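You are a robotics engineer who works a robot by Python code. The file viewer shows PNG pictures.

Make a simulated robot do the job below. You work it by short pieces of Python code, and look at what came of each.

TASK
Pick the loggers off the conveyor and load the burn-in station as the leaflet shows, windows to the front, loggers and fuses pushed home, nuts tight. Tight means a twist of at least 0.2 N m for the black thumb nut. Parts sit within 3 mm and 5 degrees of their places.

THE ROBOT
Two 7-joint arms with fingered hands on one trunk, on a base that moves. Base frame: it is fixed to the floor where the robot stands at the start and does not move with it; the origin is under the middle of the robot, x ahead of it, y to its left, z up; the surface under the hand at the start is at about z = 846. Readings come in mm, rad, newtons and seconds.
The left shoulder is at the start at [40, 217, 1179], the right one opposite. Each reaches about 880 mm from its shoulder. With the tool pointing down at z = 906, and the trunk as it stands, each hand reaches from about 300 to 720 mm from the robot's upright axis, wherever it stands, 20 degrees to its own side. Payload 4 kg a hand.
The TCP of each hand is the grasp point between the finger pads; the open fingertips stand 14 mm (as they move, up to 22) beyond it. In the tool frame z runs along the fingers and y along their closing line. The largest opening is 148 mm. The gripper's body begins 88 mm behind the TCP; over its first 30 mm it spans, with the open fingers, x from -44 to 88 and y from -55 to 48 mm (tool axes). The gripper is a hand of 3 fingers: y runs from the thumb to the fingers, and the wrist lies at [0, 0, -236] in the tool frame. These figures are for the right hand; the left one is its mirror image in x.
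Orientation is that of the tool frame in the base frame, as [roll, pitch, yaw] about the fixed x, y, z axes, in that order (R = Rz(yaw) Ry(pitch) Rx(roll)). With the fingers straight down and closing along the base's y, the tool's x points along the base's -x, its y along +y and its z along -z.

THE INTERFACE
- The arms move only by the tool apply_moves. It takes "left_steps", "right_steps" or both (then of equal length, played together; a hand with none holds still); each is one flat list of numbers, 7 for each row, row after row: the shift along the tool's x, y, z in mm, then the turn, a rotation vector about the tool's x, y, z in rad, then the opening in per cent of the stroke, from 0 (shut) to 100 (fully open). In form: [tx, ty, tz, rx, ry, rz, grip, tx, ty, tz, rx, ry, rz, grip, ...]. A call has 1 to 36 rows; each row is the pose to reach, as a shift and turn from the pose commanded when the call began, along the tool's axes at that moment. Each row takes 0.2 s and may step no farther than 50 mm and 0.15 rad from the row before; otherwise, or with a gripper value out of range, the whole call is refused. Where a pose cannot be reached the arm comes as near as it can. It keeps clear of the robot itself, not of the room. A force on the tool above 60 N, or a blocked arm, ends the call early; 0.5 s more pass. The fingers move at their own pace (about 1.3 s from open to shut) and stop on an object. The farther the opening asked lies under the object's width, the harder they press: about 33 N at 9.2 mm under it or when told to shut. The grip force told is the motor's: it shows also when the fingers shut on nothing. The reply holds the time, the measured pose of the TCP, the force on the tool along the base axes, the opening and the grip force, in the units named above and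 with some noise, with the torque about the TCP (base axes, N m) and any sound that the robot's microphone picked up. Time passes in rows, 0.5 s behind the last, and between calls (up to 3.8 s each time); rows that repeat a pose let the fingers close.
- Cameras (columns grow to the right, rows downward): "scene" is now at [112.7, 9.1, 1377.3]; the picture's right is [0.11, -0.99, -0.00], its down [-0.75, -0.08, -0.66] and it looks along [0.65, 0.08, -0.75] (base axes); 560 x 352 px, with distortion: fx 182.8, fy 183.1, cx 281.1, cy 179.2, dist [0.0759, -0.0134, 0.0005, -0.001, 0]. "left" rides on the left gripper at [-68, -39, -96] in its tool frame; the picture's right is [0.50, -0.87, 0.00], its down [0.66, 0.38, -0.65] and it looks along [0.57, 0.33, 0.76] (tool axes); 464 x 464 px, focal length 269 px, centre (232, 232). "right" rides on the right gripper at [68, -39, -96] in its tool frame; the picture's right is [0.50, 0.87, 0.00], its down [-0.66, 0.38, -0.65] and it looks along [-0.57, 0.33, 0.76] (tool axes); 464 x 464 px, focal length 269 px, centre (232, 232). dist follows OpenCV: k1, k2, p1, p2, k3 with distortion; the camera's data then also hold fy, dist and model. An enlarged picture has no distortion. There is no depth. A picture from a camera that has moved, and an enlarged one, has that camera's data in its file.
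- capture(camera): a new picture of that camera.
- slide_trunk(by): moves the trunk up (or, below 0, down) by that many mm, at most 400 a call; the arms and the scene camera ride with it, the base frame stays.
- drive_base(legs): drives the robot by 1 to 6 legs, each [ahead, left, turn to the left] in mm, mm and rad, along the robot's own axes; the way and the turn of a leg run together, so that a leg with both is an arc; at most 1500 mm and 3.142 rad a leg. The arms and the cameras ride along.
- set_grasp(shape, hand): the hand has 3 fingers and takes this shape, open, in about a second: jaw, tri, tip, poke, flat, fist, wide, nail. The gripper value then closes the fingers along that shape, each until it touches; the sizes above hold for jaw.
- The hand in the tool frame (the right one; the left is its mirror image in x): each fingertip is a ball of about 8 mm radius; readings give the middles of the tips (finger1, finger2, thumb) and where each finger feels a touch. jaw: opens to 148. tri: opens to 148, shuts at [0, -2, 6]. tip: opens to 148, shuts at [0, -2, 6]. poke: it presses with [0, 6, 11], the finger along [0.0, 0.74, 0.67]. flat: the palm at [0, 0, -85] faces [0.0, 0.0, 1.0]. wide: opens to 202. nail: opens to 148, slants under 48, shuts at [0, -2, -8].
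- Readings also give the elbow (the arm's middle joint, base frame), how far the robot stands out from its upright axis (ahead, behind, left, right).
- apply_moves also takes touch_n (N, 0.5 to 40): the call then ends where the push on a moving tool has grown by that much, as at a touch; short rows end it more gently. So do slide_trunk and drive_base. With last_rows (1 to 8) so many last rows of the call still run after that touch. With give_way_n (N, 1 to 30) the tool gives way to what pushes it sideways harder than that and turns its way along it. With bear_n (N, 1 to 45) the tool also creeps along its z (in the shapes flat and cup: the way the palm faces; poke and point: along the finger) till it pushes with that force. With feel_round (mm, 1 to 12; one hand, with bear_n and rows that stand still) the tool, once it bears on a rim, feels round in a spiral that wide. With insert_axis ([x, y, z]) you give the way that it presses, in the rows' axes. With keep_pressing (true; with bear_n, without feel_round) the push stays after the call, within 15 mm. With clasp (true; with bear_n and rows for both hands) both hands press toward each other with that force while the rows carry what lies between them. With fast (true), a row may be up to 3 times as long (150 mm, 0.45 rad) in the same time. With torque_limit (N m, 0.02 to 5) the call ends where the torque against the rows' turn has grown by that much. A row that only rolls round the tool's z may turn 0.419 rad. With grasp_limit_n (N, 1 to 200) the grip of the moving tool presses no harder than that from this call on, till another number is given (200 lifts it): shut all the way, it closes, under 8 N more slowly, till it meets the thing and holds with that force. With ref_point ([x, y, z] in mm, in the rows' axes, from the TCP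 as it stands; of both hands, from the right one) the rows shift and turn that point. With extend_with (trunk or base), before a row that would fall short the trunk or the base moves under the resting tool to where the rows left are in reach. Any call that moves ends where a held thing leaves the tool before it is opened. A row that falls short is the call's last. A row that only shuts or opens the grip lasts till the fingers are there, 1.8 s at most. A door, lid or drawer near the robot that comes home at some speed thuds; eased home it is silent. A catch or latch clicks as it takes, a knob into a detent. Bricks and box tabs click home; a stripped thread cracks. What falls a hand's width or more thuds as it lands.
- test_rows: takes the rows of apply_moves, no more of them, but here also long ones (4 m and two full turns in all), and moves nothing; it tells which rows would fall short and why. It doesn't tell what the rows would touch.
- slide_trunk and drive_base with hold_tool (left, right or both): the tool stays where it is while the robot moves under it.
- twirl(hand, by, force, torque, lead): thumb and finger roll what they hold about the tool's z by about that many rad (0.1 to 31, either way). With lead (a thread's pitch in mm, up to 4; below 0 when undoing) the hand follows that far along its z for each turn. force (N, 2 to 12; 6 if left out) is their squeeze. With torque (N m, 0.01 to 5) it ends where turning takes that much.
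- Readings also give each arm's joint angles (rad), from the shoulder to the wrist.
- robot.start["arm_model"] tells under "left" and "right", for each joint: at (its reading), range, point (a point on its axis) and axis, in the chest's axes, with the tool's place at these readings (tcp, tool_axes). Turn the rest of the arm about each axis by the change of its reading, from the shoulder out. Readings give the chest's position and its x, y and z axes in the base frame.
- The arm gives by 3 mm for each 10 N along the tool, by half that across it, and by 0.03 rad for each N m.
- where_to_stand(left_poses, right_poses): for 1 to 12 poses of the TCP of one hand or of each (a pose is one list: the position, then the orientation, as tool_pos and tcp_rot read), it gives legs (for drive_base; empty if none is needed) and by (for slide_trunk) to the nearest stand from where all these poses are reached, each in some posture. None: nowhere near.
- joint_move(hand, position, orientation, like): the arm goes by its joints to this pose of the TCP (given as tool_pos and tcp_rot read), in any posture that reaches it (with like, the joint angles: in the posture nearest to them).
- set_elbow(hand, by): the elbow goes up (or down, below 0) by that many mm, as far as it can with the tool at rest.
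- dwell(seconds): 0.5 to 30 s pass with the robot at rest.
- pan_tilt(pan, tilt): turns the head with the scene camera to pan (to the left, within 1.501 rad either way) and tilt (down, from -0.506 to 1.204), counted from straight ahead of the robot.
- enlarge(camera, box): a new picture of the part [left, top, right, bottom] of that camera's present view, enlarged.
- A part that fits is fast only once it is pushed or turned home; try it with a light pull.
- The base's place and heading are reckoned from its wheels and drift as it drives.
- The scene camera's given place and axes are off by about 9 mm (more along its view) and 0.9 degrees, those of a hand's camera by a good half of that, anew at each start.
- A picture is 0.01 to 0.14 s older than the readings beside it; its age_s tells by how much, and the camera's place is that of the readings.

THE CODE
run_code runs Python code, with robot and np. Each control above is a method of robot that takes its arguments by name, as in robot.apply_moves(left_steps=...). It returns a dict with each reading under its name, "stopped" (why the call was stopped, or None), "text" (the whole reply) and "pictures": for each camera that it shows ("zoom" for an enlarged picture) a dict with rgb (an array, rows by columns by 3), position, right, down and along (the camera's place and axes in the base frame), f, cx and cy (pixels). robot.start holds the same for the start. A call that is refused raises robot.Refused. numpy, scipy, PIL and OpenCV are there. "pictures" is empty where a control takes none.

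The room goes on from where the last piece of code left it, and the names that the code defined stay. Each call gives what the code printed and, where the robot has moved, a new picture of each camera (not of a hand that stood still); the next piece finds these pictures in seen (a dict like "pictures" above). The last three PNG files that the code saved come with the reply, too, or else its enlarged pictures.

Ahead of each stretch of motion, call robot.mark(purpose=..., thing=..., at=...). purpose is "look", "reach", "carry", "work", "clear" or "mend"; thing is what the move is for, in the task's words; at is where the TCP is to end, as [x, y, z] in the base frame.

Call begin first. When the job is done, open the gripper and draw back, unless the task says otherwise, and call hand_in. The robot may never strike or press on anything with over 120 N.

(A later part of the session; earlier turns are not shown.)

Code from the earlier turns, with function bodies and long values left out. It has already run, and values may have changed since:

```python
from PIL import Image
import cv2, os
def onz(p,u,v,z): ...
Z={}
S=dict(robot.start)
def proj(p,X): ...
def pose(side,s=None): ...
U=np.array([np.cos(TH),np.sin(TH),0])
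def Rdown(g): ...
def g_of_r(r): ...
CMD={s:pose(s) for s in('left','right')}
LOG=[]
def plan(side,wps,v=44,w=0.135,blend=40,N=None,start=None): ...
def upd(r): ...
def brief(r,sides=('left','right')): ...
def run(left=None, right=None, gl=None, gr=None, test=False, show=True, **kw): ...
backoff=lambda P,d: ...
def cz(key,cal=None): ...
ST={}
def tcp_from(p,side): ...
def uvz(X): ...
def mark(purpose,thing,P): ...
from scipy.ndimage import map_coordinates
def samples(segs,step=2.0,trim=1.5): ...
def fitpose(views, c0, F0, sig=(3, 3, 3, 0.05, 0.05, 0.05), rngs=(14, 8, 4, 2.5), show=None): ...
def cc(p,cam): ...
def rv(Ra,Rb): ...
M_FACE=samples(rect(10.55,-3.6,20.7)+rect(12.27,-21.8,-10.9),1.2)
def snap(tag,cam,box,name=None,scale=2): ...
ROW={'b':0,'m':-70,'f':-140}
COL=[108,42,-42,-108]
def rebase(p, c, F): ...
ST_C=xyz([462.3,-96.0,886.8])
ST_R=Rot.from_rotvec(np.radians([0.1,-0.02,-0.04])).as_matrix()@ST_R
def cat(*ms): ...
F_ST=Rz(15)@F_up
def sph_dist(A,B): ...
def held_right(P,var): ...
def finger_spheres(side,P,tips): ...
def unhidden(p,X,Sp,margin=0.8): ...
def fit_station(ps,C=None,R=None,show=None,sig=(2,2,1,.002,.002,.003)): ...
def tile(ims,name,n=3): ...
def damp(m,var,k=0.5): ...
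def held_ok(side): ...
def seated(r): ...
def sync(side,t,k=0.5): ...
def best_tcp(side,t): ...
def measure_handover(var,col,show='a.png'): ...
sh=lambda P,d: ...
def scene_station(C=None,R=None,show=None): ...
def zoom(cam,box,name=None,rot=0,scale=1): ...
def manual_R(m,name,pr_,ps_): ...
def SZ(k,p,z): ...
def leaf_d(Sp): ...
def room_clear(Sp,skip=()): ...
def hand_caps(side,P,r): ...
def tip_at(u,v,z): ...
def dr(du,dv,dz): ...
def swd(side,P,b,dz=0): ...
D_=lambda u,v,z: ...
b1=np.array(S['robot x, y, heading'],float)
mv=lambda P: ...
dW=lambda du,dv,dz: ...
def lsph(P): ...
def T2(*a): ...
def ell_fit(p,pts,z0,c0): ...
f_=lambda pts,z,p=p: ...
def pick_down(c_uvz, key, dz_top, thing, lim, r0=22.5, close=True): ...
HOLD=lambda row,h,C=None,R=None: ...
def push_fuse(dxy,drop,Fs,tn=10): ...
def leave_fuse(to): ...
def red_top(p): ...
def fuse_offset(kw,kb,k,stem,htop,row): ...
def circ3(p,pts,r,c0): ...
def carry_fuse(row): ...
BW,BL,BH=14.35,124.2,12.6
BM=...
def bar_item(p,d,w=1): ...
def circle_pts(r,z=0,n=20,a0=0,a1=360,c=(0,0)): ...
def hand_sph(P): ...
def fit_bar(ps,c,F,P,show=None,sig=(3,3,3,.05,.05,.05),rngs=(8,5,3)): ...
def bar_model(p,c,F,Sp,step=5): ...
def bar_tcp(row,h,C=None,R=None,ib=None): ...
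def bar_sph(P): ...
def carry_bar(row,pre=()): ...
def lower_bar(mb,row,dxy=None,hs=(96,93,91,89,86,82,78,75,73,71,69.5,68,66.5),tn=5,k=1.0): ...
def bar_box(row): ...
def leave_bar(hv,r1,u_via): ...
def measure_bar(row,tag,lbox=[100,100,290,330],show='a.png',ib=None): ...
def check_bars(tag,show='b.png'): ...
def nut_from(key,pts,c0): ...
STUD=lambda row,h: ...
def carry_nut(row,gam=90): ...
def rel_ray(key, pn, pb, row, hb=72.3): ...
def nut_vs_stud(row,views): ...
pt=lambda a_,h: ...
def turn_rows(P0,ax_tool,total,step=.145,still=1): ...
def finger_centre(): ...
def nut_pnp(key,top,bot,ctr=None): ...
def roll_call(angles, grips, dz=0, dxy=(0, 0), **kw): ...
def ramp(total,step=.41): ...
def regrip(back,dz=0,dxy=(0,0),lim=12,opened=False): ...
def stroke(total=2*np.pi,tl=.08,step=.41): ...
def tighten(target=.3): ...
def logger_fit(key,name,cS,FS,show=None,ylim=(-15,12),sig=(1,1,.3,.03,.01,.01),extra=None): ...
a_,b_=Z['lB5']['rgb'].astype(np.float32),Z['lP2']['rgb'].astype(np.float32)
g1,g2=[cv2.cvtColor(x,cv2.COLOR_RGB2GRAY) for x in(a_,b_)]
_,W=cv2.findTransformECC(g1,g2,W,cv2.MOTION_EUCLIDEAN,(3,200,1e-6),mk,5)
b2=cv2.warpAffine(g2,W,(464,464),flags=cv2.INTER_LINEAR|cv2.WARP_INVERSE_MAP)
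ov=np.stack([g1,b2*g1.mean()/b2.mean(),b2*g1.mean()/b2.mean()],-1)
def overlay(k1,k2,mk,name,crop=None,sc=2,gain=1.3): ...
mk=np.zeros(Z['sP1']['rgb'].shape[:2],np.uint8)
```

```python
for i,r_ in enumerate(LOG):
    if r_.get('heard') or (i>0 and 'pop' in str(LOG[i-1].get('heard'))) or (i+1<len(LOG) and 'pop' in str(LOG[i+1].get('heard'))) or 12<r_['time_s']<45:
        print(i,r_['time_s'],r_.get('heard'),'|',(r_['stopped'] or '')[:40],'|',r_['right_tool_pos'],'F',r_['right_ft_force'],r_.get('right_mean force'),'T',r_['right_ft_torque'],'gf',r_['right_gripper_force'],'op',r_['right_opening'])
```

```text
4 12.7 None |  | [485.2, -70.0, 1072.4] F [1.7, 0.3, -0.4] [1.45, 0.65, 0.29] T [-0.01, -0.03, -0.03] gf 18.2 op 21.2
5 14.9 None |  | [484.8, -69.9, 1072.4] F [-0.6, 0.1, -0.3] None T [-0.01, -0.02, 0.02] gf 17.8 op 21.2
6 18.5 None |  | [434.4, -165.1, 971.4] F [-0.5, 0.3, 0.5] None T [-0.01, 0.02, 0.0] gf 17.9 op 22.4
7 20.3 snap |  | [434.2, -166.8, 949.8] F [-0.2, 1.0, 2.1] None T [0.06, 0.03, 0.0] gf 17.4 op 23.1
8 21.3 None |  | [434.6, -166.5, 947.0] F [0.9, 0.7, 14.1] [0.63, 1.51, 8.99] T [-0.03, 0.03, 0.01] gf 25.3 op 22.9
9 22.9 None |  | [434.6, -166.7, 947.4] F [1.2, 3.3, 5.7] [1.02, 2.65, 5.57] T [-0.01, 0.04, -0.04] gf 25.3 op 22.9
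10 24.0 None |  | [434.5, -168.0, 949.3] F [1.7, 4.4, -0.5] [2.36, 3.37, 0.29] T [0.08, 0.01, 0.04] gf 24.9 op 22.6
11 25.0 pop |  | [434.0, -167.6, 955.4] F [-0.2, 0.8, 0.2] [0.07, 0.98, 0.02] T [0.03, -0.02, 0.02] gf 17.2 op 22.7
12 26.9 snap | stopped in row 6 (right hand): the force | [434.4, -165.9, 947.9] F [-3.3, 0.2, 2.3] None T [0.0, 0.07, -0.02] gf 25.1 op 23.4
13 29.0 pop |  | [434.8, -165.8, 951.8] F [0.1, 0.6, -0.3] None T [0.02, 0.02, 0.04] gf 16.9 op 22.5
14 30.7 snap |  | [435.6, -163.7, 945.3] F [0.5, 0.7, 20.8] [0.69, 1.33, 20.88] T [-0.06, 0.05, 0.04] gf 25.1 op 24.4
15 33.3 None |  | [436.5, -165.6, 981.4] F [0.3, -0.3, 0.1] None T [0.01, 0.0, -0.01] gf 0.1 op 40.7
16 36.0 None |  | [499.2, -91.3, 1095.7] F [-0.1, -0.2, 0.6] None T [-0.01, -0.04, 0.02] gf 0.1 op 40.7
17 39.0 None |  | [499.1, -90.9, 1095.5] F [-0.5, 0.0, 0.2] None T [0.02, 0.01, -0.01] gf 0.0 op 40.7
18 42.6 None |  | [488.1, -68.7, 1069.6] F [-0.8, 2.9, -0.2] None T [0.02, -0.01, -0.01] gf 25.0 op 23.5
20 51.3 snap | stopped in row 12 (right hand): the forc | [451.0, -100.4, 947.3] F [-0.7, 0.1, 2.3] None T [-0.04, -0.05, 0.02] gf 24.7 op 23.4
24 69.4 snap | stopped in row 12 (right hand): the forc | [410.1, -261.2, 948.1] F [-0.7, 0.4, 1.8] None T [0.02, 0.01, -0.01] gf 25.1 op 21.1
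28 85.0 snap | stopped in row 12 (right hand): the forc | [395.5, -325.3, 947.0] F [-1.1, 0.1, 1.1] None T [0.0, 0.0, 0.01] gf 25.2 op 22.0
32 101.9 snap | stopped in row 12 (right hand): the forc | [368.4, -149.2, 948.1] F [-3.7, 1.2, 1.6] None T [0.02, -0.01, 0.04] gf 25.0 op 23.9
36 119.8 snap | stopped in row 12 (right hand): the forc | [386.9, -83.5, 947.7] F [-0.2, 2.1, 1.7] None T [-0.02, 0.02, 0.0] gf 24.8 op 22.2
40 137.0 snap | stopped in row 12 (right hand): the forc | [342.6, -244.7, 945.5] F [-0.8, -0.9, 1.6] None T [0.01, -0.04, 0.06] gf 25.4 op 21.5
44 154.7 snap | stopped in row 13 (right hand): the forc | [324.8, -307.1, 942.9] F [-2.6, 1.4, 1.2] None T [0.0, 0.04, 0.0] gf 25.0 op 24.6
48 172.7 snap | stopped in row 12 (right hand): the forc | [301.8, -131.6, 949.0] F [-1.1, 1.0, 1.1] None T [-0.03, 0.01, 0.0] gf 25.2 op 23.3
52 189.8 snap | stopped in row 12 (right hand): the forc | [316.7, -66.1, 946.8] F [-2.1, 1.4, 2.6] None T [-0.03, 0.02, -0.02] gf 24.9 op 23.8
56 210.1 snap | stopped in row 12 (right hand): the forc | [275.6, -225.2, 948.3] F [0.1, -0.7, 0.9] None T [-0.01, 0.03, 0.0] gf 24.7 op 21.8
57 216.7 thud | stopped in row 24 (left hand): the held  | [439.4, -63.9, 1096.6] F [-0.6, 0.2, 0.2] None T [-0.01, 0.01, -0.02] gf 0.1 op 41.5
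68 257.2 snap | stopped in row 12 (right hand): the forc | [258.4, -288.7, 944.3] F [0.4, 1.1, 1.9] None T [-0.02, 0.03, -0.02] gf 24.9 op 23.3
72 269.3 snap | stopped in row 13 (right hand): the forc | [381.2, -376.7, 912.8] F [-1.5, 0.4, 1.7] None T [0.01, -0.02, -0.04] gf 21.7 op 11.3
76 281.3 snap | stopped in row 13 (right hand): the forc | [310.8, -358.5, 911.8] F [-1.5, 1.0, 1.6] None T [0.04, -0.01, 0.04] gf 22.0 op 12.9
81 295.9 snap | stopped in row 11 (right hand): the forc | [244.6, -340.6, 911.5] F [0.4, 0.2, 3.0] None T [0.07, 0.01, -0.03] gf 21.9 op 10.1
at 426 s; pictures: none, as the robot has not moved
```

```python
snap('rP0','right',[0,0,464,300]);cs,Fs,q=fit_station([cz('rP0'),cz('rP1'),cz('rP2')]);print(uvz(cs),rv(Fs,ST_R),q)
p0=cz('rP0');ims=[]
for name in('b3','b2','b1','b0'):
    cc_=cs+Fs@[-10,COL[int(name[1])],18];u_,v_=proj(cc(robot.capture(camera='right')['pictures']['right'],'r'),cc_)[0]
    snap('rQ'+name,'right',[int(u_-55),int(v_-55),int(u_+55),int(v_+55)]);p=cz('rQ'+name)
    c1,F1,q1=fit_station([p],cs,Fs,sig=(.5,.5,.5,.0003,.0003,.0003));s_=rebase(p,c1,F1)
    c0=np.array([-10,COL[int(name[1])],32.4]);Sp=finger_spheres('right',(F1.T@(pose('right')[0]-c1),F1.T@pose('right')[1]),S['right_fingertips'])
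    P,Tn=M_FACE;X=c0+P@F_ST.T
    o=s_['position'];hx=o[2]+(X[:,2]-o[2])*(-14.35-o[0])/(X[:,0]-o[0]) # height of the sight line at the bar's near side
    ok=unhidden(s_,X,Sp,1.5)&(P[:,1]>-22.5)&(hx<58)
    c,F,q2=fitpose([(s_,(P[ok],Tn[ok]))],c0,F_ST,sig=(.5,.5,.3,.02,.005,.005),rngs=(6,3,2),show='t.png');ims.append(np.array(Image.open('t.png').convert('RGB'))[:696,:696])
    print(name,q1,q2,'off',c-c0,rv(F,F_ST))
tile(ims,'a.png',2)
```

```text
[463.11 -95.7  887.1 ] [-0.12 -0.03  0.08] (0.17, 141, 142)
b3 (0.09, 17, 18) (0.12, 89, 111) off [-1.01  1.13  1.33] [-0.62  0.17 -0.86]
b2 (0.18, 19, 19) (0.11, 98, 111) off [-2.33  0.49  5.02] [-0.49 -0.25  0.2 ]
b1 (0.07, 31, 32) (0.12, 89, 95) off [-0.58 -0.66  0.86] [0.84 0.3  0.06]
b0 (0.05, 25, 28) (0.1, 43, 43) off [-0.03 -0.69  0.06] [0.62 0.57 0.87]
at 426 s; pictures: t.png, a.png
```

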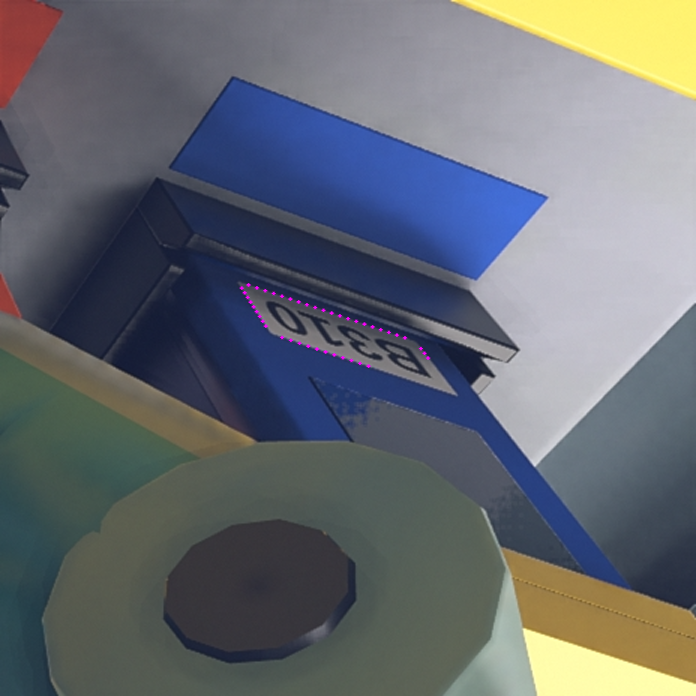

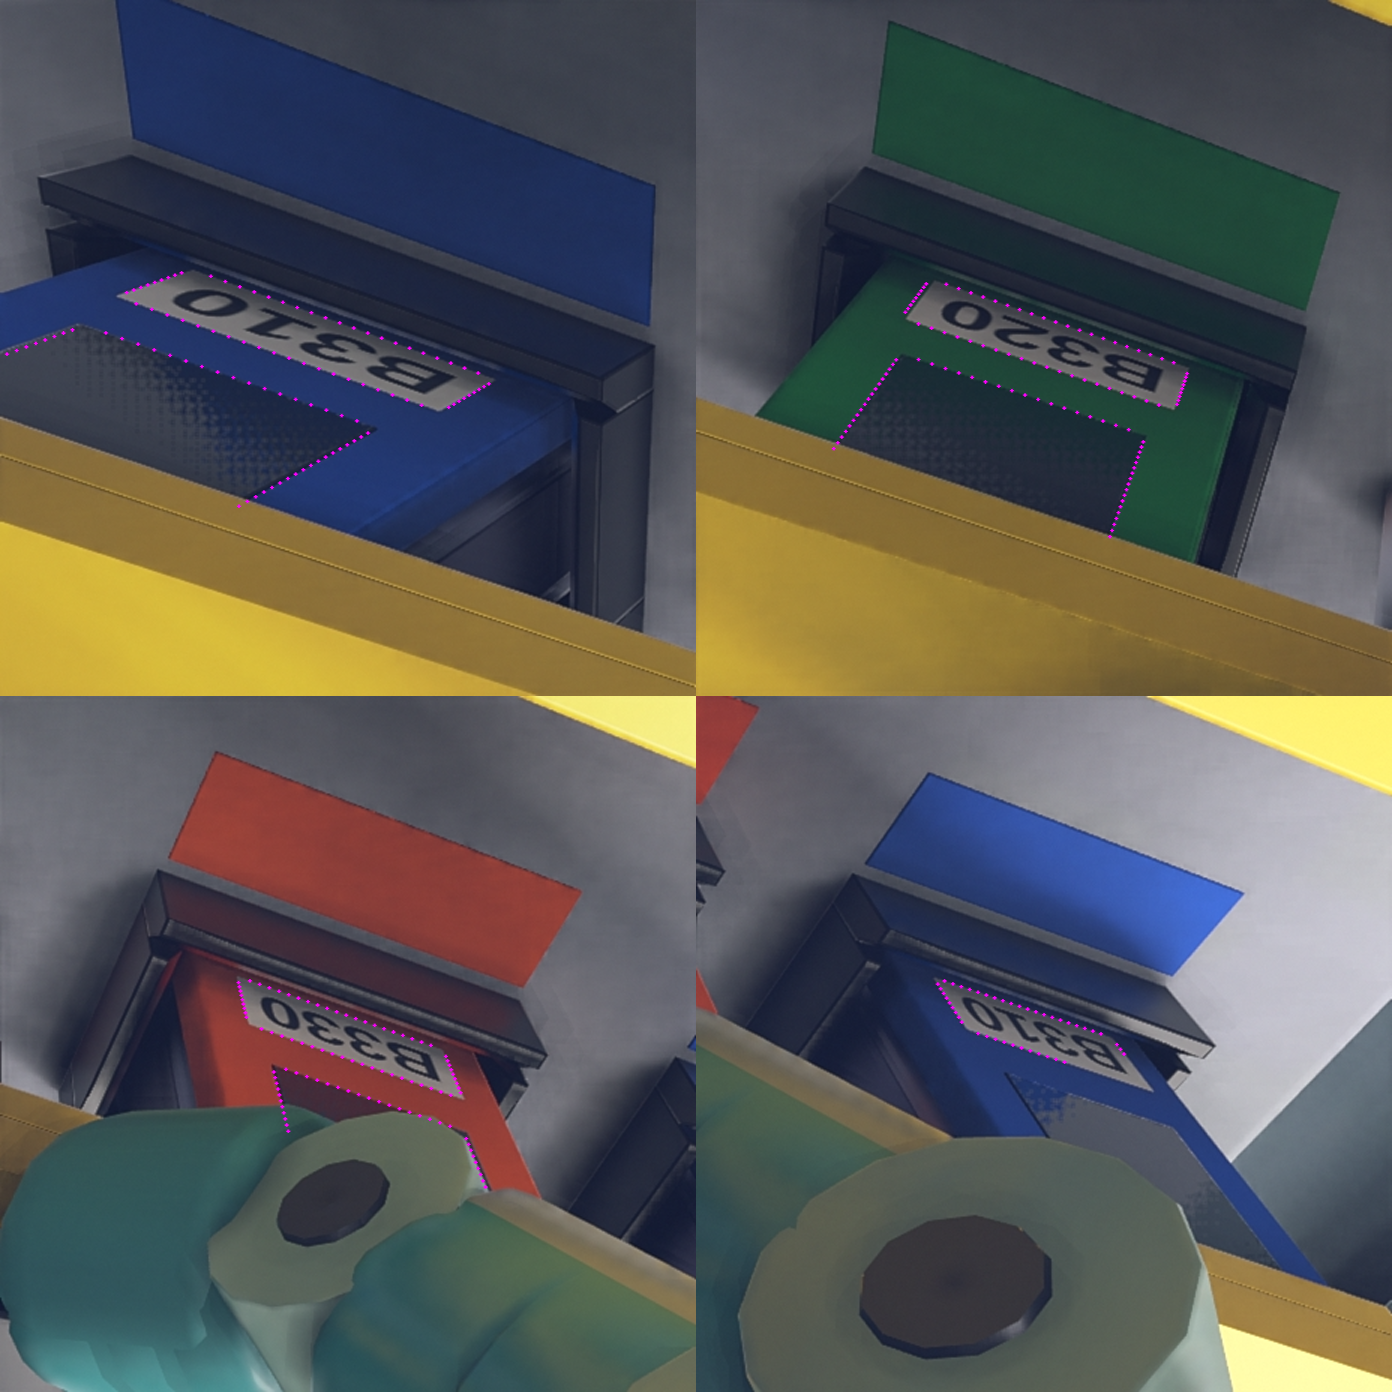

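```python
from scipy.optimize import minimize
def patch_shift(k1,k2,poly,x0=(0,0)):
    g1,g2=[cv2.GaussianBlur(Z[k]['rgb'].astype(np.float32),(0,0),.6) for k in(k1,k2)]
    mk=np.zeros(g1.shape[:2],np.uint8);cv2.fillPoly(mk,[np.round(poly).astype(np.int32)],1);ys,xs=np.nonzero(mk)
    A=g1[ys,xs];A=(A-A.mean(0));A/=np.sqrt((A**2).mean())
    def f(x):
        B=np.stack([map_coordinates(g2[...,j],[ys+x[1],xs+x[0]],order=3,mode='nearest') for j in range(3)],-1);B=B-B.mean(0);B/=np.sqrt((B**2).mean());return ((A-B)**2).mean()
    s=minimize(f,np.array(x0,float),method='Nelder-Mead',options=dict(initial_simplex=np.array(x0)+np.array([[0,0],[.5,0],[0,.5]]),xatol=.01,fatol=1e-5));return s.x.round(2),round(s.fun,3)
p=cz('sF1');cS,FS,q1=fit_station([p],ST_C+2*U);s_=rebase(p,cS,FS)
print('mm per px',np.linalg.norm(s_['position']-[0,0,40])/s_['f'])
for row in 'bm':
    for j in range(4):
        poly=proj(s_,np.array([[ROW[row]-10,COL[j]+y,h] for y,h in((-21,22),(15,22),(15,40),(-21,40))]))
        print(row,j,patch_shift('sF1','sP1',poly,(.17,-.69)))
for j in range(4):
    poly=proj(s_,np.array([[x,COL[j]+y,h] for x,y,h in((-14,26,0),(-14,19,13),(14,19,13),(14,26,0))]));print('socket',j,patch_shift('sF1','sP1',poly,(.17,-.69)))
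for nm,y in(('bar left',105),('bar right',-105)):
    poly=proj(s_,np.array([[x,y+dy,72.3] for x,dy in((-19,25),(-19,-25),(19,-25),(19,25))]));print(nm,patch_shift('sF1','sP1',poly,(.17,-.69)))
    poly=proj(s_,np.array([[x-70,y+dy,72.3] for x,dy in((-19,25),(-19,-25),(10,-25),(10,25))]));print(' middle',nm,patch_shift('sF1','sP1',poly,(.17,-.69)))
```

```text
mm per px 1.0943745221145957
b 0 (array([ 0.26, -0.34]), np.float64(0.013))
b 1 (array([ 0.14, -0.33]), np.float64(0.008))
b 2 (array([-0.01, -0.29]), np.float64(0.011))
b 3 (array([-0.16, -0.05]), np.float64(0.023))
m 0 (array([ 0.29, -0.54]), np.float64(0.017))
m 1 (array([ 0.17, -0.55]), np.float64(0.012))
m 2 (array([ 0.11, -0.64]), np.float64(0.104))
m 3 (array([ 0.23, -0.69]), np.float64(0.163))
socket 0 (array([ 0.29, -0.52]), np.float64(0.006))
socket 1 (array([ 0.24, -0.45]), np.float64(0.002))
socket 2 (array([ 0.28, -0.45]), np.float64(0.007))
socket 3 (array([ 0.33, -0.42]), np.float64(0.008))
bar left (array([ 0.32, -0.68]), np.float64(0.003))
 middle bar left (array([ 0.32, -0.49]), np.float64(0.003))
bar right (array([0.11, 0.31]), np.float64(0.049))
 middle bar right (array([-0.1 , -0.69]), np.float64(0.045))
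at 426 s; pictures: none, as the robot has not moved
```

```python
def Rend(tilt=50):
    a=np.radians(tilt);z=np.array([0,-np.sin(a),-np.cos(a)]);y=np.array([0,np.cos(a),-np.sin(a)]);return ST_R@np.c_[np.cross(y,z),y,z]
RE=Rend(50)
def end_grasp(row,vb=112,hb=65.5): return ST_C+ST_R@[ROW[row],vb,hb]-RE@[0,12.7,5.8],RE
gE=end_grasp('b');hvE=backoff(gE,32)
Lp=plan('left',[backoff(gE,80),hvE],blend=30)
def sweep(row,h=88,r_=24): return np.vstack([hand_caps('right',(STUD(row,h),Rdown(g_)),r_) for g_ in range(0,360,15)])
print(len(Lp),[room_clear(hand_caps('left',P,32)) for P in Lp[-5:]+[gE]],[round(sph_dist(hand_caps('left',P,32),hand_caps('right',CMD['right'],18))) for P in Lp[-5:]+[gE]])
for row in 'bmf': print(row,'sweep',round(sph_dist(hand_caps('left',end_grasp(row),25),sweep(row))),round(sph_dist(hand_caps('left',end_grasp(row),25),sweep(row,106))),room_clear(hand_caps('left',end_grasp(row),30),('bar'+row,)),round(swd('left',end_grasp(row),b1)))
rt=run(Lp+[gE,backoff(end_grasp('b'),35),backoff(end_grasp('m'),35),end_grasp('m'),backoff(end_grasp('m'),35),backoff(end_grasp('f'),35),end_grasp('f')],None,g_of_r(31),None,test=True)
print(CMD['left'][0],pose('left')[0])
```

```text
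14 [('nests', 77), ('barm', 76), ('barb', 49), ('barb', 22), ('barb', 13), ('barb', 4)] [126, 111, 91, 71, 65, 48]
b sweep 18 31 ('loggers', 8) 494
m sweep 18 31 ('loggers', 8) 425
f sweep 18 31 ('loggers', 8) 356
every row is in reach
[ 450.  130. 1105.] [ 448.5  132.4 1102. ]
at 426 s; pictures: scene
```

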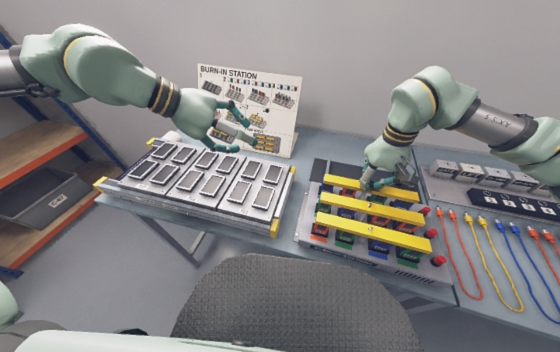

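```python
mark('mend','yellow bar',gE)
r=run(Lp,None,g_of_r(31),None)
snap('lH1','left',[100,60,400,360],'a.png',2);snap('sH1','scene',[295,145,375,215],'b.png',2)
```

```text
t 429.8 stopped: None
  left [454.3 -83.5 983.3] err [-1.15  0.63 -3.26] [-0.14  0.09 -0.19] F [0.4, -0.5, -0.4] T [0.01, 0.0, -0.02] op 45.1 gf 0.0 tips [[-26.0, 14.7, 5.7], [25.3, 15.2, 5.9], [0.3, -31.4, 6.5]]
  + right_touch : [[8.7, 7.4, 5.1], [-13.2, 6.1, 6.1], [-1.8, -11.4, 5.7]]
  + left joints allow a turn about the tool's z of : [1.92, -5.061]
  + heard : pop, pop
at 430 s; pictures: scene, left, a.png, b.png
```

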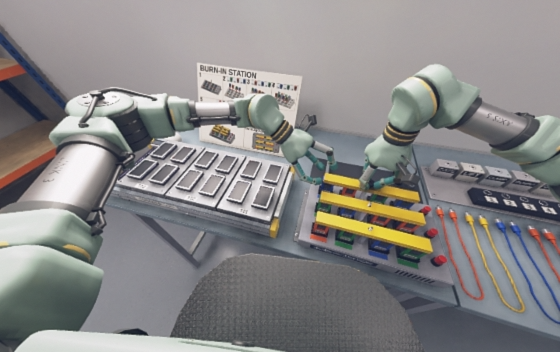

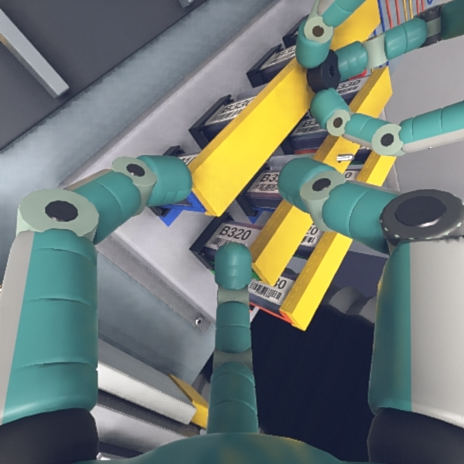

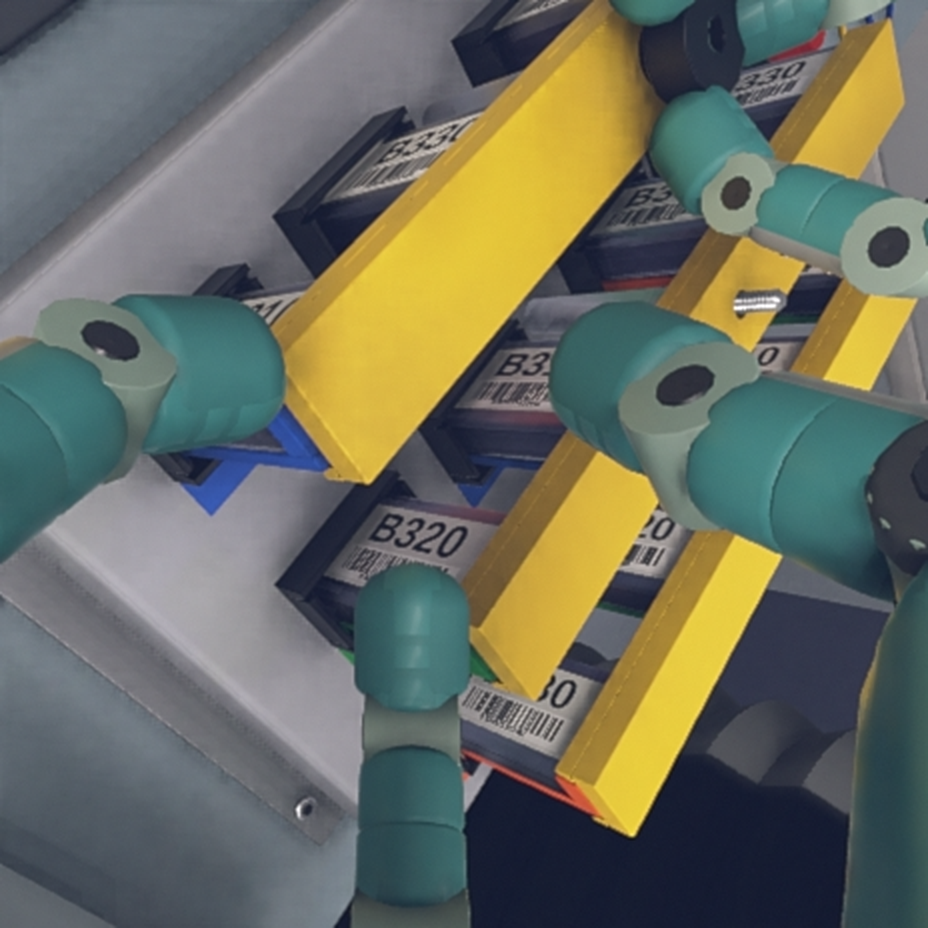

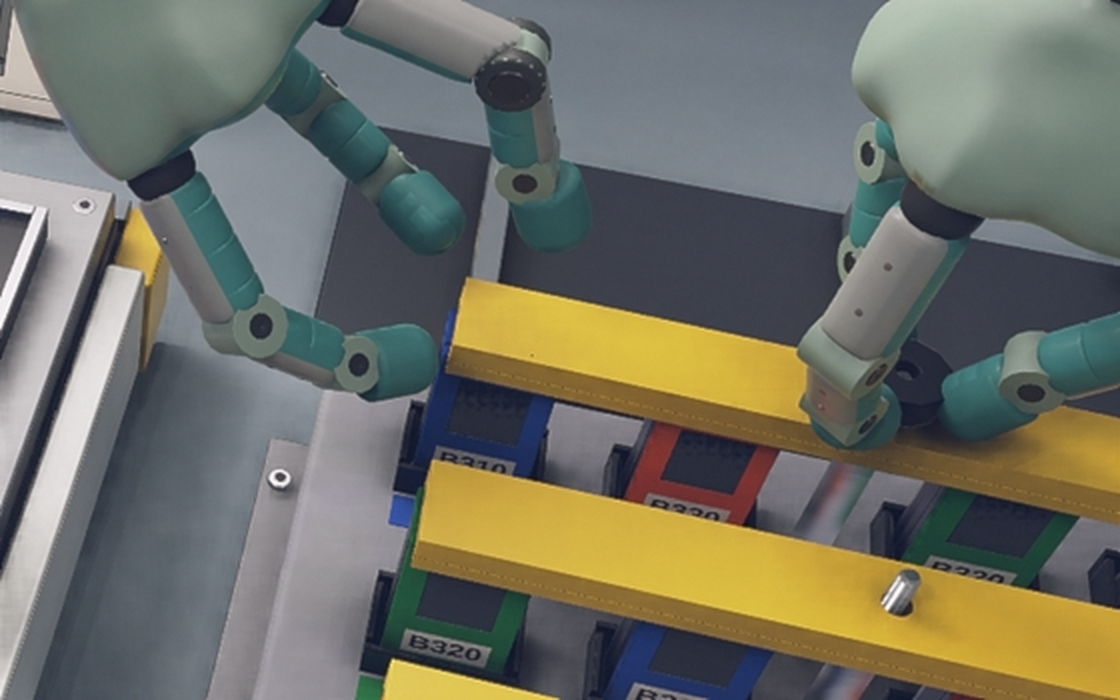

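```python
brief(r,['right']);print(S['chest position'],ST['sP1'][1]['chest position'],ST['sP1'][1]['right_tool_pos'],ST['sP1'][1]['right_ft_force'],ST['sP1'][1]['right_ft_torque'])
snap('rN14','right',[175,150,275,250],'a.png',2);snap('sP2','scene',[300,168,452,285])
for row in 'bm':
    for j in range(4):
        poly=proj(s_,np.array([[ROW[row]-10,COL[j]+y,h] for y,h in((-21,22),(15,22),(15,40),(-21,40))]))
        print(row,j,patch_shift('sP1','sP2',poly,(0,0)))
for j in range(4):
    poly=proj(s_,np.array([[x,COL[j]+y,h] for x,y,h in((-14,26,0),(-14,19,13),(14,19,13),(14,26,0))]));print('socket',j,patch_shift('sP1','sP2',poly,(0,0)))
for nm,y in(('bar left',85),('bar right',-105)):
    poly=proj(s_,np.array([[x,y+dy,72.3] for x,dy in((-19,25),(-19,-25),(19,-25),(19,25))]));print(nm,patch_shift('sP1','sP2',poly,(0,0)))
    poly=proj(s_,np.array([[x-70,y+dy,72.3] for x,dy in((-19,25),(-19,-25),(10,-25),(10,25))]));print(' middle',nm,patch_shift('sP1','sP2',poly,(0,0)))
snap('lH2','left',[280,35,360,115],'b.png',2)
```

```text
t 429.8 stopped: None
  right [ 420.7 -212.4  973.4] err [-3.24  1.07 -2.7 ] [ 0.1  -0.05  0.23] F [-5.2, 2.1, -0.5] T [0.01, -0.04, 0.35] op 20.2 gf 29.7 tips [[14.8, 9.2, 5.4], [-15.7, 8.4, 6.3], [-0.4, -14.9, 4.6]]
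  + right_touch : [[8.7, 7.4, 5.1], [-13.2, 6.1, 6.1], [-1.8, -11.4, 5.7]]
  + left joints allow a turn about the tool's z of : [1.92, -5.061]
  + heard : pop, pop
[-21.8, 25.2, 1173.9] [-22.8, 27.0, 1174.7] [421.6, -212.5, 973.4] [-3.6, 0.3, 0.0] [0.03, -0.03, 0.38]
b 0 (array([-0.25, -1.48]), np.float64(0.077))
b 1 (array([ 0.09, -1.29]), np.float64(0.009))
b 2 (array([ 0.51, -1.02]), np.float64(0.008))
b 3 (array([ 1.15, -0.76]), np.float64(0.006))
m 0 (array([ 0.23, -1.23]), np.float64(0.099))
m 1 (array([ 0.41, -1.1 ]), np.float64(0.071))
m 2 (array([ 0.6 , -1.03]), np.float64(0.008))
m 3 (array([ 0.96, -1.01]), np.float64(0.008))
socket 0 (array([-0.33, -0.99]), np.float64(0.021))
socket 1 (array([ 0.29, -1.25]), np.float64(0.007))
socket 2 (array([ 0.42, -1.33]), np.float64(0.007))
socket 3 (array([ 0.65, -1.35]), np.float64(0.001))
bar left (array([ 2.57, -1.57]), np.float64(0.017))
 middle bar left (array([26.63,  4.78]), np.float64(0.032))
bar right (array([ 1.23, -0.61]), np.float64(0.004))
 middle bar right (array([ 1.25, -1.17]), np.float64(0.003))
at 430 s; pictures: a.png, b.png
```

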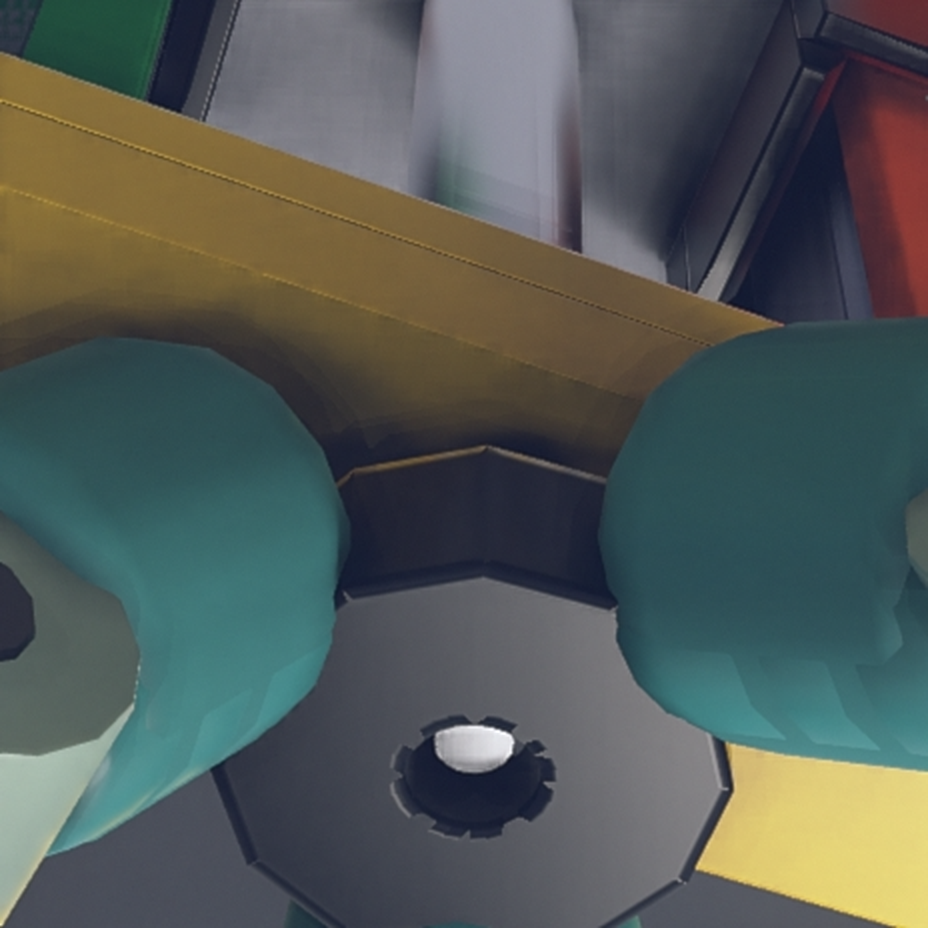

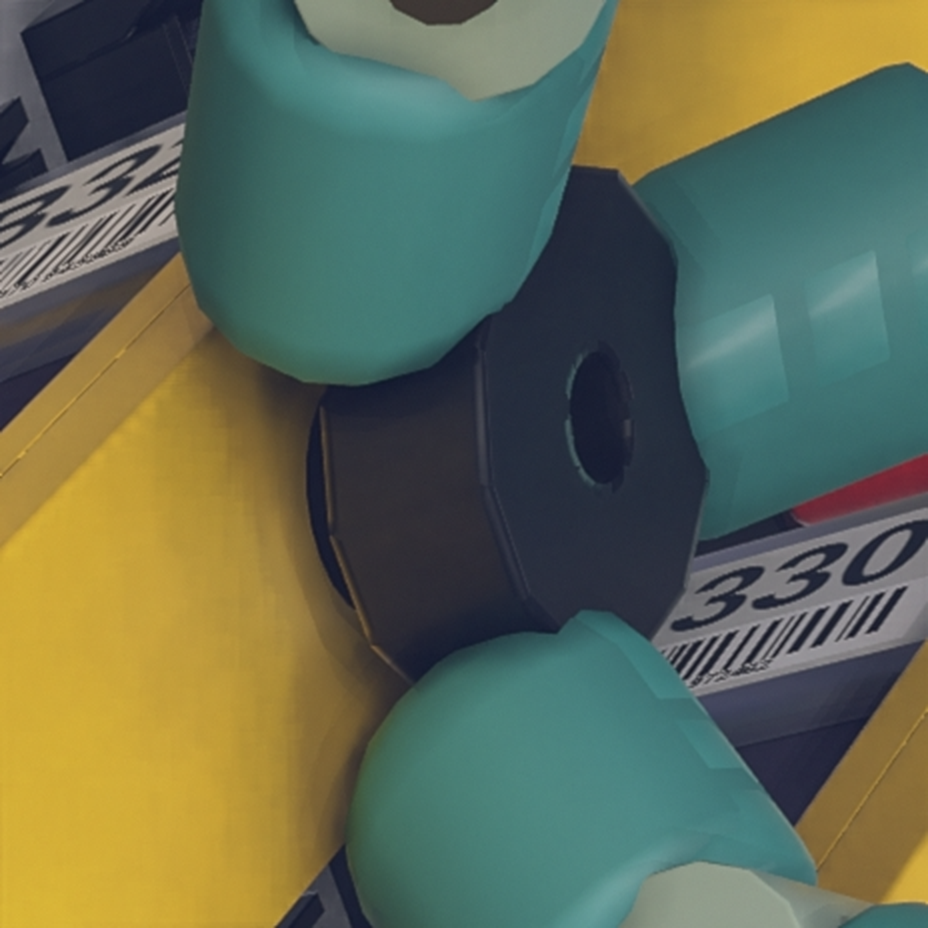

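```python
def left_sees_bar(row,tag,show='a.png',c0=None):
    snap('l'+tag,'left',[100,40,400,340]);snap('l'+tag+'w','left',[60,0,464,380]);p,pw=cz('l'+tag),cz('l'+tag+'w');Pt=tcp_from(Z['l'+tag],'left')
    Sp=np.r_[finger_spheres('left',Pt,S['left_fingertips']),hand_sph(pose('right'))]
    def mdl(p,c,F):
        P,Tn=cat(samples([(BM['fl'],(BW,15,0)),(BM['nl'],(-BW,15,0)),(BM['flb'],(BW,15,-BH))],3,2),samples([(BM['fl'],BM['nl'])],1.5,2));ok=unhidden(p,c+P@F.T,Sp,2);return P[ok],Tn[ok]
    c,F=(STUD(row,72.3),ST_R) if c0 is None else c0
    for rg in((16,10,6),(4,3),(2.5,2)): c,F,q=fitpose([(p,mdl(p,c,F))],c,F,sig=(3,3,3,.003,.003,.01),rngs=rg,show=show)
    end=c+F@[0,BL,0];tips=[ST_R.T@(Pt[0]+Pt[1]@x-end) for x in np.array(S['left_fingertips'])]
    print('bar',ST_R.T@(c-STUD(row,0)),rv(F,ST_R),q,'tips from the end',np.round(tips,1).tolist());return c,F,Pt
cb,Fb,Pt=left_sees_bar('b','H3')
```

```text
bar [ 2.05  7.16 75.06] [-0.17 -0.13 -1.24] (0.06, 106, 114) tips from the end [[20.7, 6.3, 8.0], [-30.6, 6.8, 7.6], [-5.7, -23.6, 43.0]]
at 430 s; pictures: a.png
```

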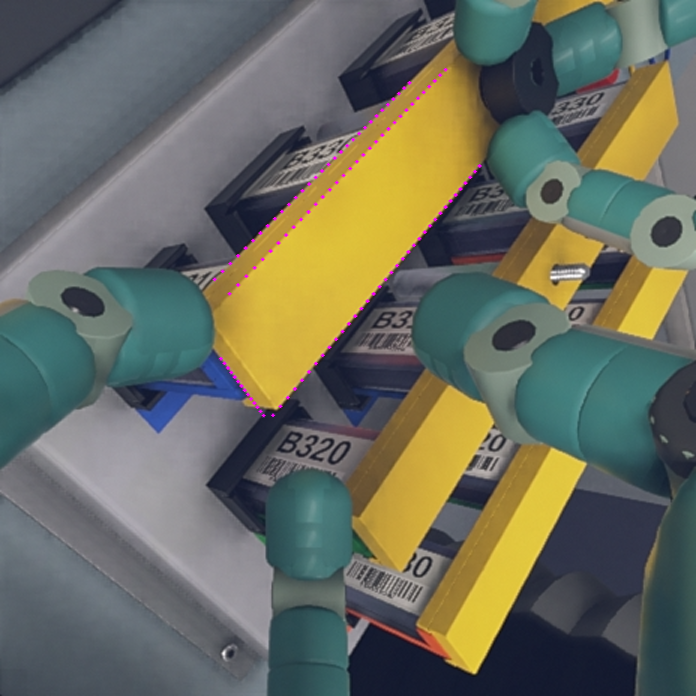

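```python
p=cz('lH1');Pt=tcp_from(Z['lH1'],'left')
for z in(957,959,961):
    Q=[ST_R.T@(onz(p,(x+.5)/2,(y+.5)/2,z)-ST_C) for x,y in[(287,349),(368,482),(478,628),(537,701),(575,780),(634,837)]];print(z,np.round(Q,1)[:,:2].tolist())
print('tips',np.round([ST_R.T@(Pt[0]+Pt[1]@x-ST_C) for x in np.array(S['left_fingertips'])],1).tolist())
cs,Fs,q=fit_station([cz('lH3w'),p]);print(ST_R.T@(cs-ST_C),rv(Fs,ST_R),q)
snap('lH4','left',[175,160,245,230],'a.png',2)
```

```text
957 [[16.9, 122.4], [-12.3, 125.5], [-58.1, 125.8], [-88.7, 125.2], [-118.8, 130.3], [-158.5, 127.0]]
959 [[17.7, 123.4], [-10.9, 126.5], [-56.0, 126.8], [-86.1, 126.2], [-115.7, 131.2], [-154.8, 128.0]]
961 [[18.5, 124.5], [-9.6, 127.5], [-54.0, 127.8], [-83.5, 127.2], [-112.6, 132.1], [-151.0, 128.9]]
tips [[25.4, 137.7, 82.8], [-25.9, 138.1, 82.4], [-1.0, 107.7, 117.7]]
[0.92 2.54 0.56] [-0.02  0.1  -0.05] (0.07, 150, 150)
at 430 s; pictures: a.png
```

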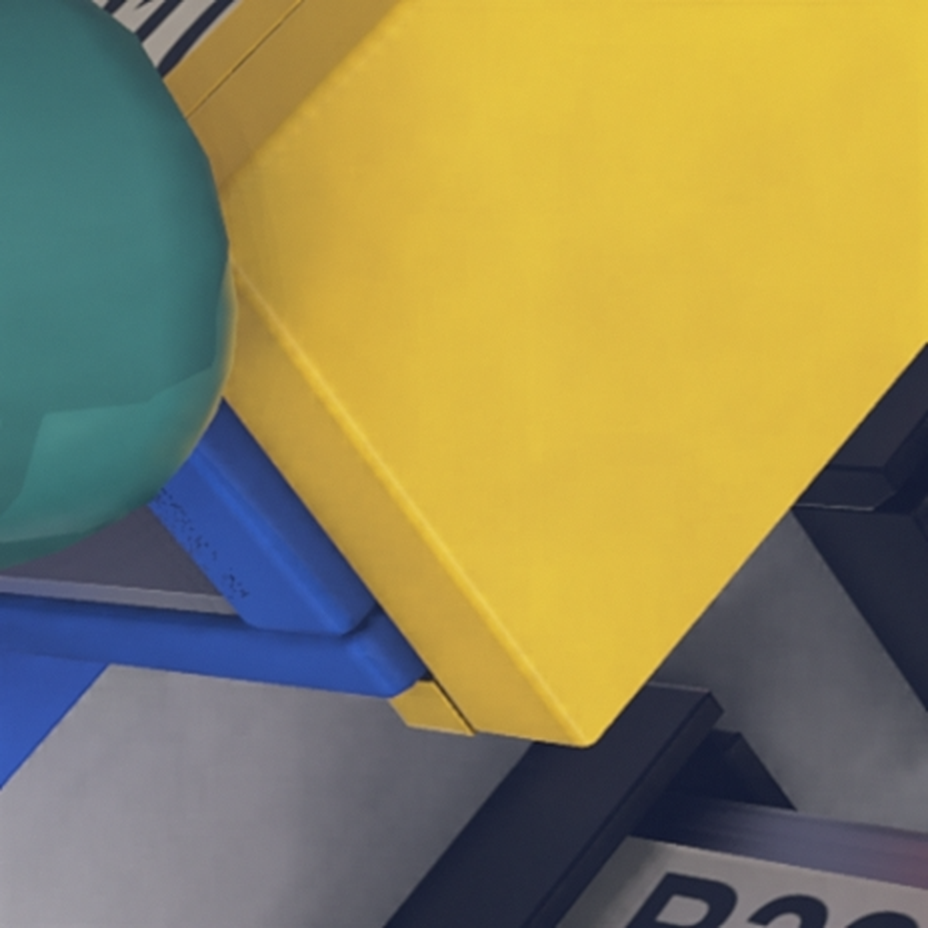

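```python
P0=CMD['left'];d=ST_R@[3.8,-23.4,-16.3];gL=(P0[0]+d,P0[1])
Lp=[(P0[0]+ST_R@[3.8*a_,-23.4*b_,-16.3*b_],P0[1]) for a_,b_ in((.7,.2),(1,.55),(1,.85),(1,1))]
mark('mend','yellow bar',gL)
r=run(Lp+[gL],None,[g_of_r(31)]*4+[0],None,grasp_limit_n=10)
r=robot.dwell(seconds=.5);upd(r);brief(r)
snap('lH5','left',[130,110,330,310],'a.png',2);snap('sH5','scene',[300,150,370,210],'b.png',2)
```

```text
t 434.0 stopped: None
  left [ 454.1 -104.7  966.3] err [ 0.92  3.   -3.92] [-0.14  0.09 -0.19] F [0.3, 0.2, 0.0] T [-0.01, -0.05, 0.01] op 16.7 gf 9.8 tips [[-20.1, 9.4, 5.3], [19.6, 9.7, 5.7], [-0.1, 1.6, 0.9]]
  + left_touch : [[-14.7, 10.2, 5.4], [14.7, 10.6, 4.6], [0.7, 5.5, 5.4]]
  + right_touch : [[10.5, 7.6, 4.5], [-13.1, 6.0, 6.6], [-0.7, -11.1, 4.6]]
  + left joints allow a turn about the tool's z of : [1.92, -5.236]
t 434.5 stopped: None
  left [ 452.6 -107.2  967.8] err [-0.58  0.5  -2.42] [-0.14  0.09 -0.19] F [-0.6, 1.8, -2.9] T [-0.01, 0.02, 0.0] op 16.6 gf 10.3 tips [[-20.1, 9.4, 5.3], [19.6, 9.7, 5.7], [0.0, 1.1, 0.2]]
  right [ 420.9 -212.5  973.6] err [-3.04  0.97 -2.5 ] [0.02 0.05 0.17] F [-5.3, 2.8, 0.0] T [-0.01, 0.0, 0.3] op 19.6 gf 30.5 tips [[14.8, 9.2, 5.4], [-15.7, 8.4, 6.3], [-0.4, -14.9, 4.6]]
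  + left_mean force : [0.48, 1.31, -2.1]
  + left_touch : [[-15.1, 10.2, 4.9], [13.8, 9.8, 5.1], None]
  + right_mean force : [-5.82, 2.01, 0.23]
  + right_touch : [[9.8, 7.7, 5.4], [-12.0, 6.0, 6.1], [-1.1, -10.8, 4.5]]
at 435 s; pictures: scene, left, a.png, b.png
```

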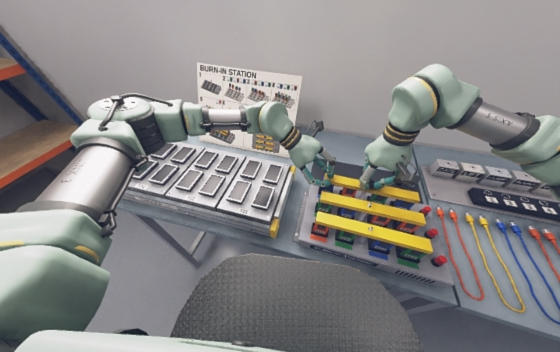

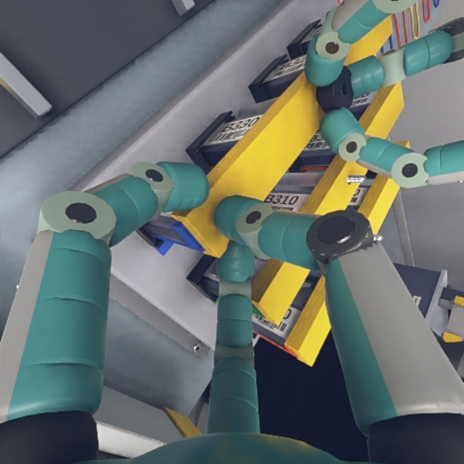

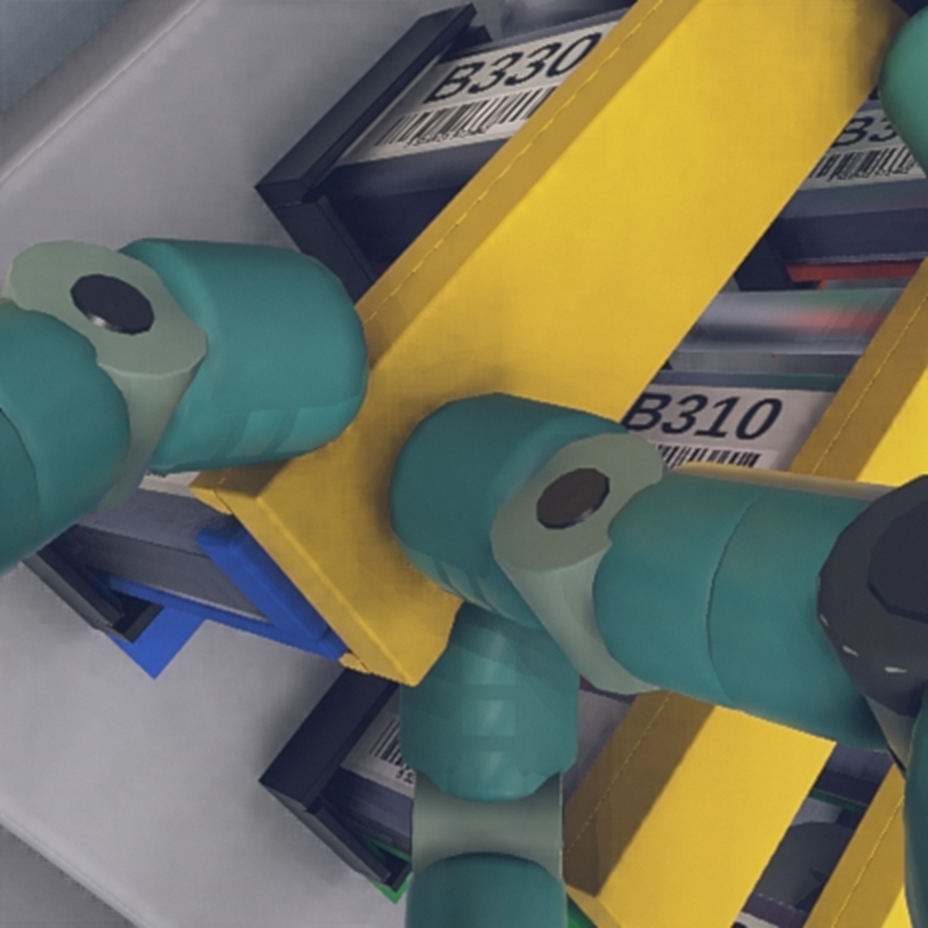

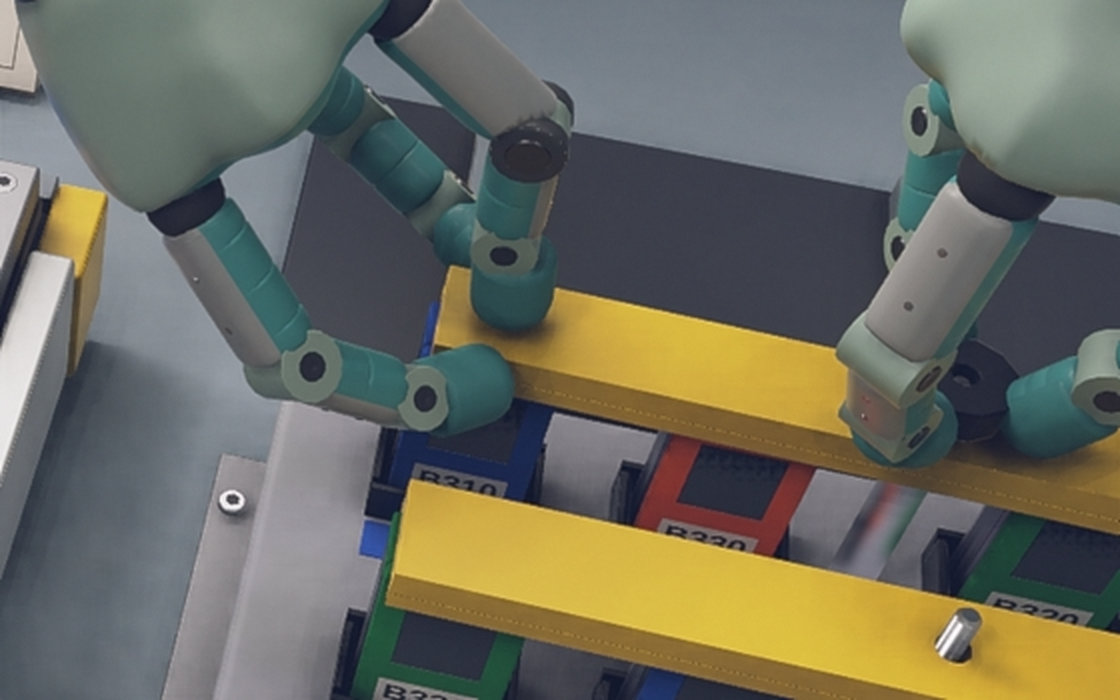

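```python
mark('mend','black thumb nut',CMD['right'])
def lf(): 
    f=ST_R.T@np.array(S['left_mean force']);print('   left force (across, along, up)',f,'right',ST_R.T@np.array(S['right_mean force']))
r=roll_call([-.08,-.17,-.17,-.17],[0]*4,0,(-2.3,.8));lf()
for k in range(3):
    r=roll_call([-.07,-.14,-.14,-.14],[0]*4);lf()
snap('lH6','left',[130,110,330,310],'a.png',2);snap('rN15','right',[175,150,275,250],'b.png',2)
```

```text
t 436.0 None | pos [-1.86 -1.07 88.4 ] gam -15.6 F [-0.8, 1.9, 1.4] T [0.0, -0.13, 0.17] gf 30.0 tips [[12.1, 11.1, 4.2], [-18.0, 7.1, 5.6], [-0.4, -14.9, 4.6]] room [1.222, -5.411] 
   left force (across, along, up) [-0.72  1.25 -2.04] right [-2.14  0.72  0.27]
t 437.7 stopped in row 4 (left hand): the held thing left the tool; the commanded pose is now the measured one | pos [-2.24 -1.59 88.4 ] gam -7.9 F [-1.7, 0.0, 1.0] T [-0.01, -0.06, -0.13] gf 29.6 tips [[10.8, 11.2, 3.7], [-19.1, 6.6, 5.8], [-0.4, -14.9, 4.6]] room [1.396, -5.236] 
   left force (across, along, up) [-1.1   1.8  -3.25] right [-3.15 -0.82  0.98]
t 439.1 None | pos [ 1.49 -1.23 86.7 ] gam 0.3 F [6.7, -3.3, 1.3] T [0.02, 0.04, -0.07] gf 30.0 tips [[13.3, 12.2, 4.3], [-16.5, 5.0, 5.4], [-0.4, -14.9, 4.6]] room [1.396, -5.061] 
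   left force (across, along, up) [-1.58  1.58  0.37] right [ 5.53 -0.88  1.09]
t 440.6 None | pos [ 2.99 -0.63 86.4 ] gam 7.9 F [8.8, -0.5, -1.2] T [0.0, 0.08, -0.26] gf 29.9 tips [[12.6, 13.5, 4.8], [-16.4, 5.1, 3.6], [-0.4, -14.9, 4.6]] room [1.571, -4.887] 
   left force (across, along, up) [-1.94  2.38  0.29] right [8.05 0.4  0.29]
at 441 s; pictures: scene, right, a.png, b.png
```

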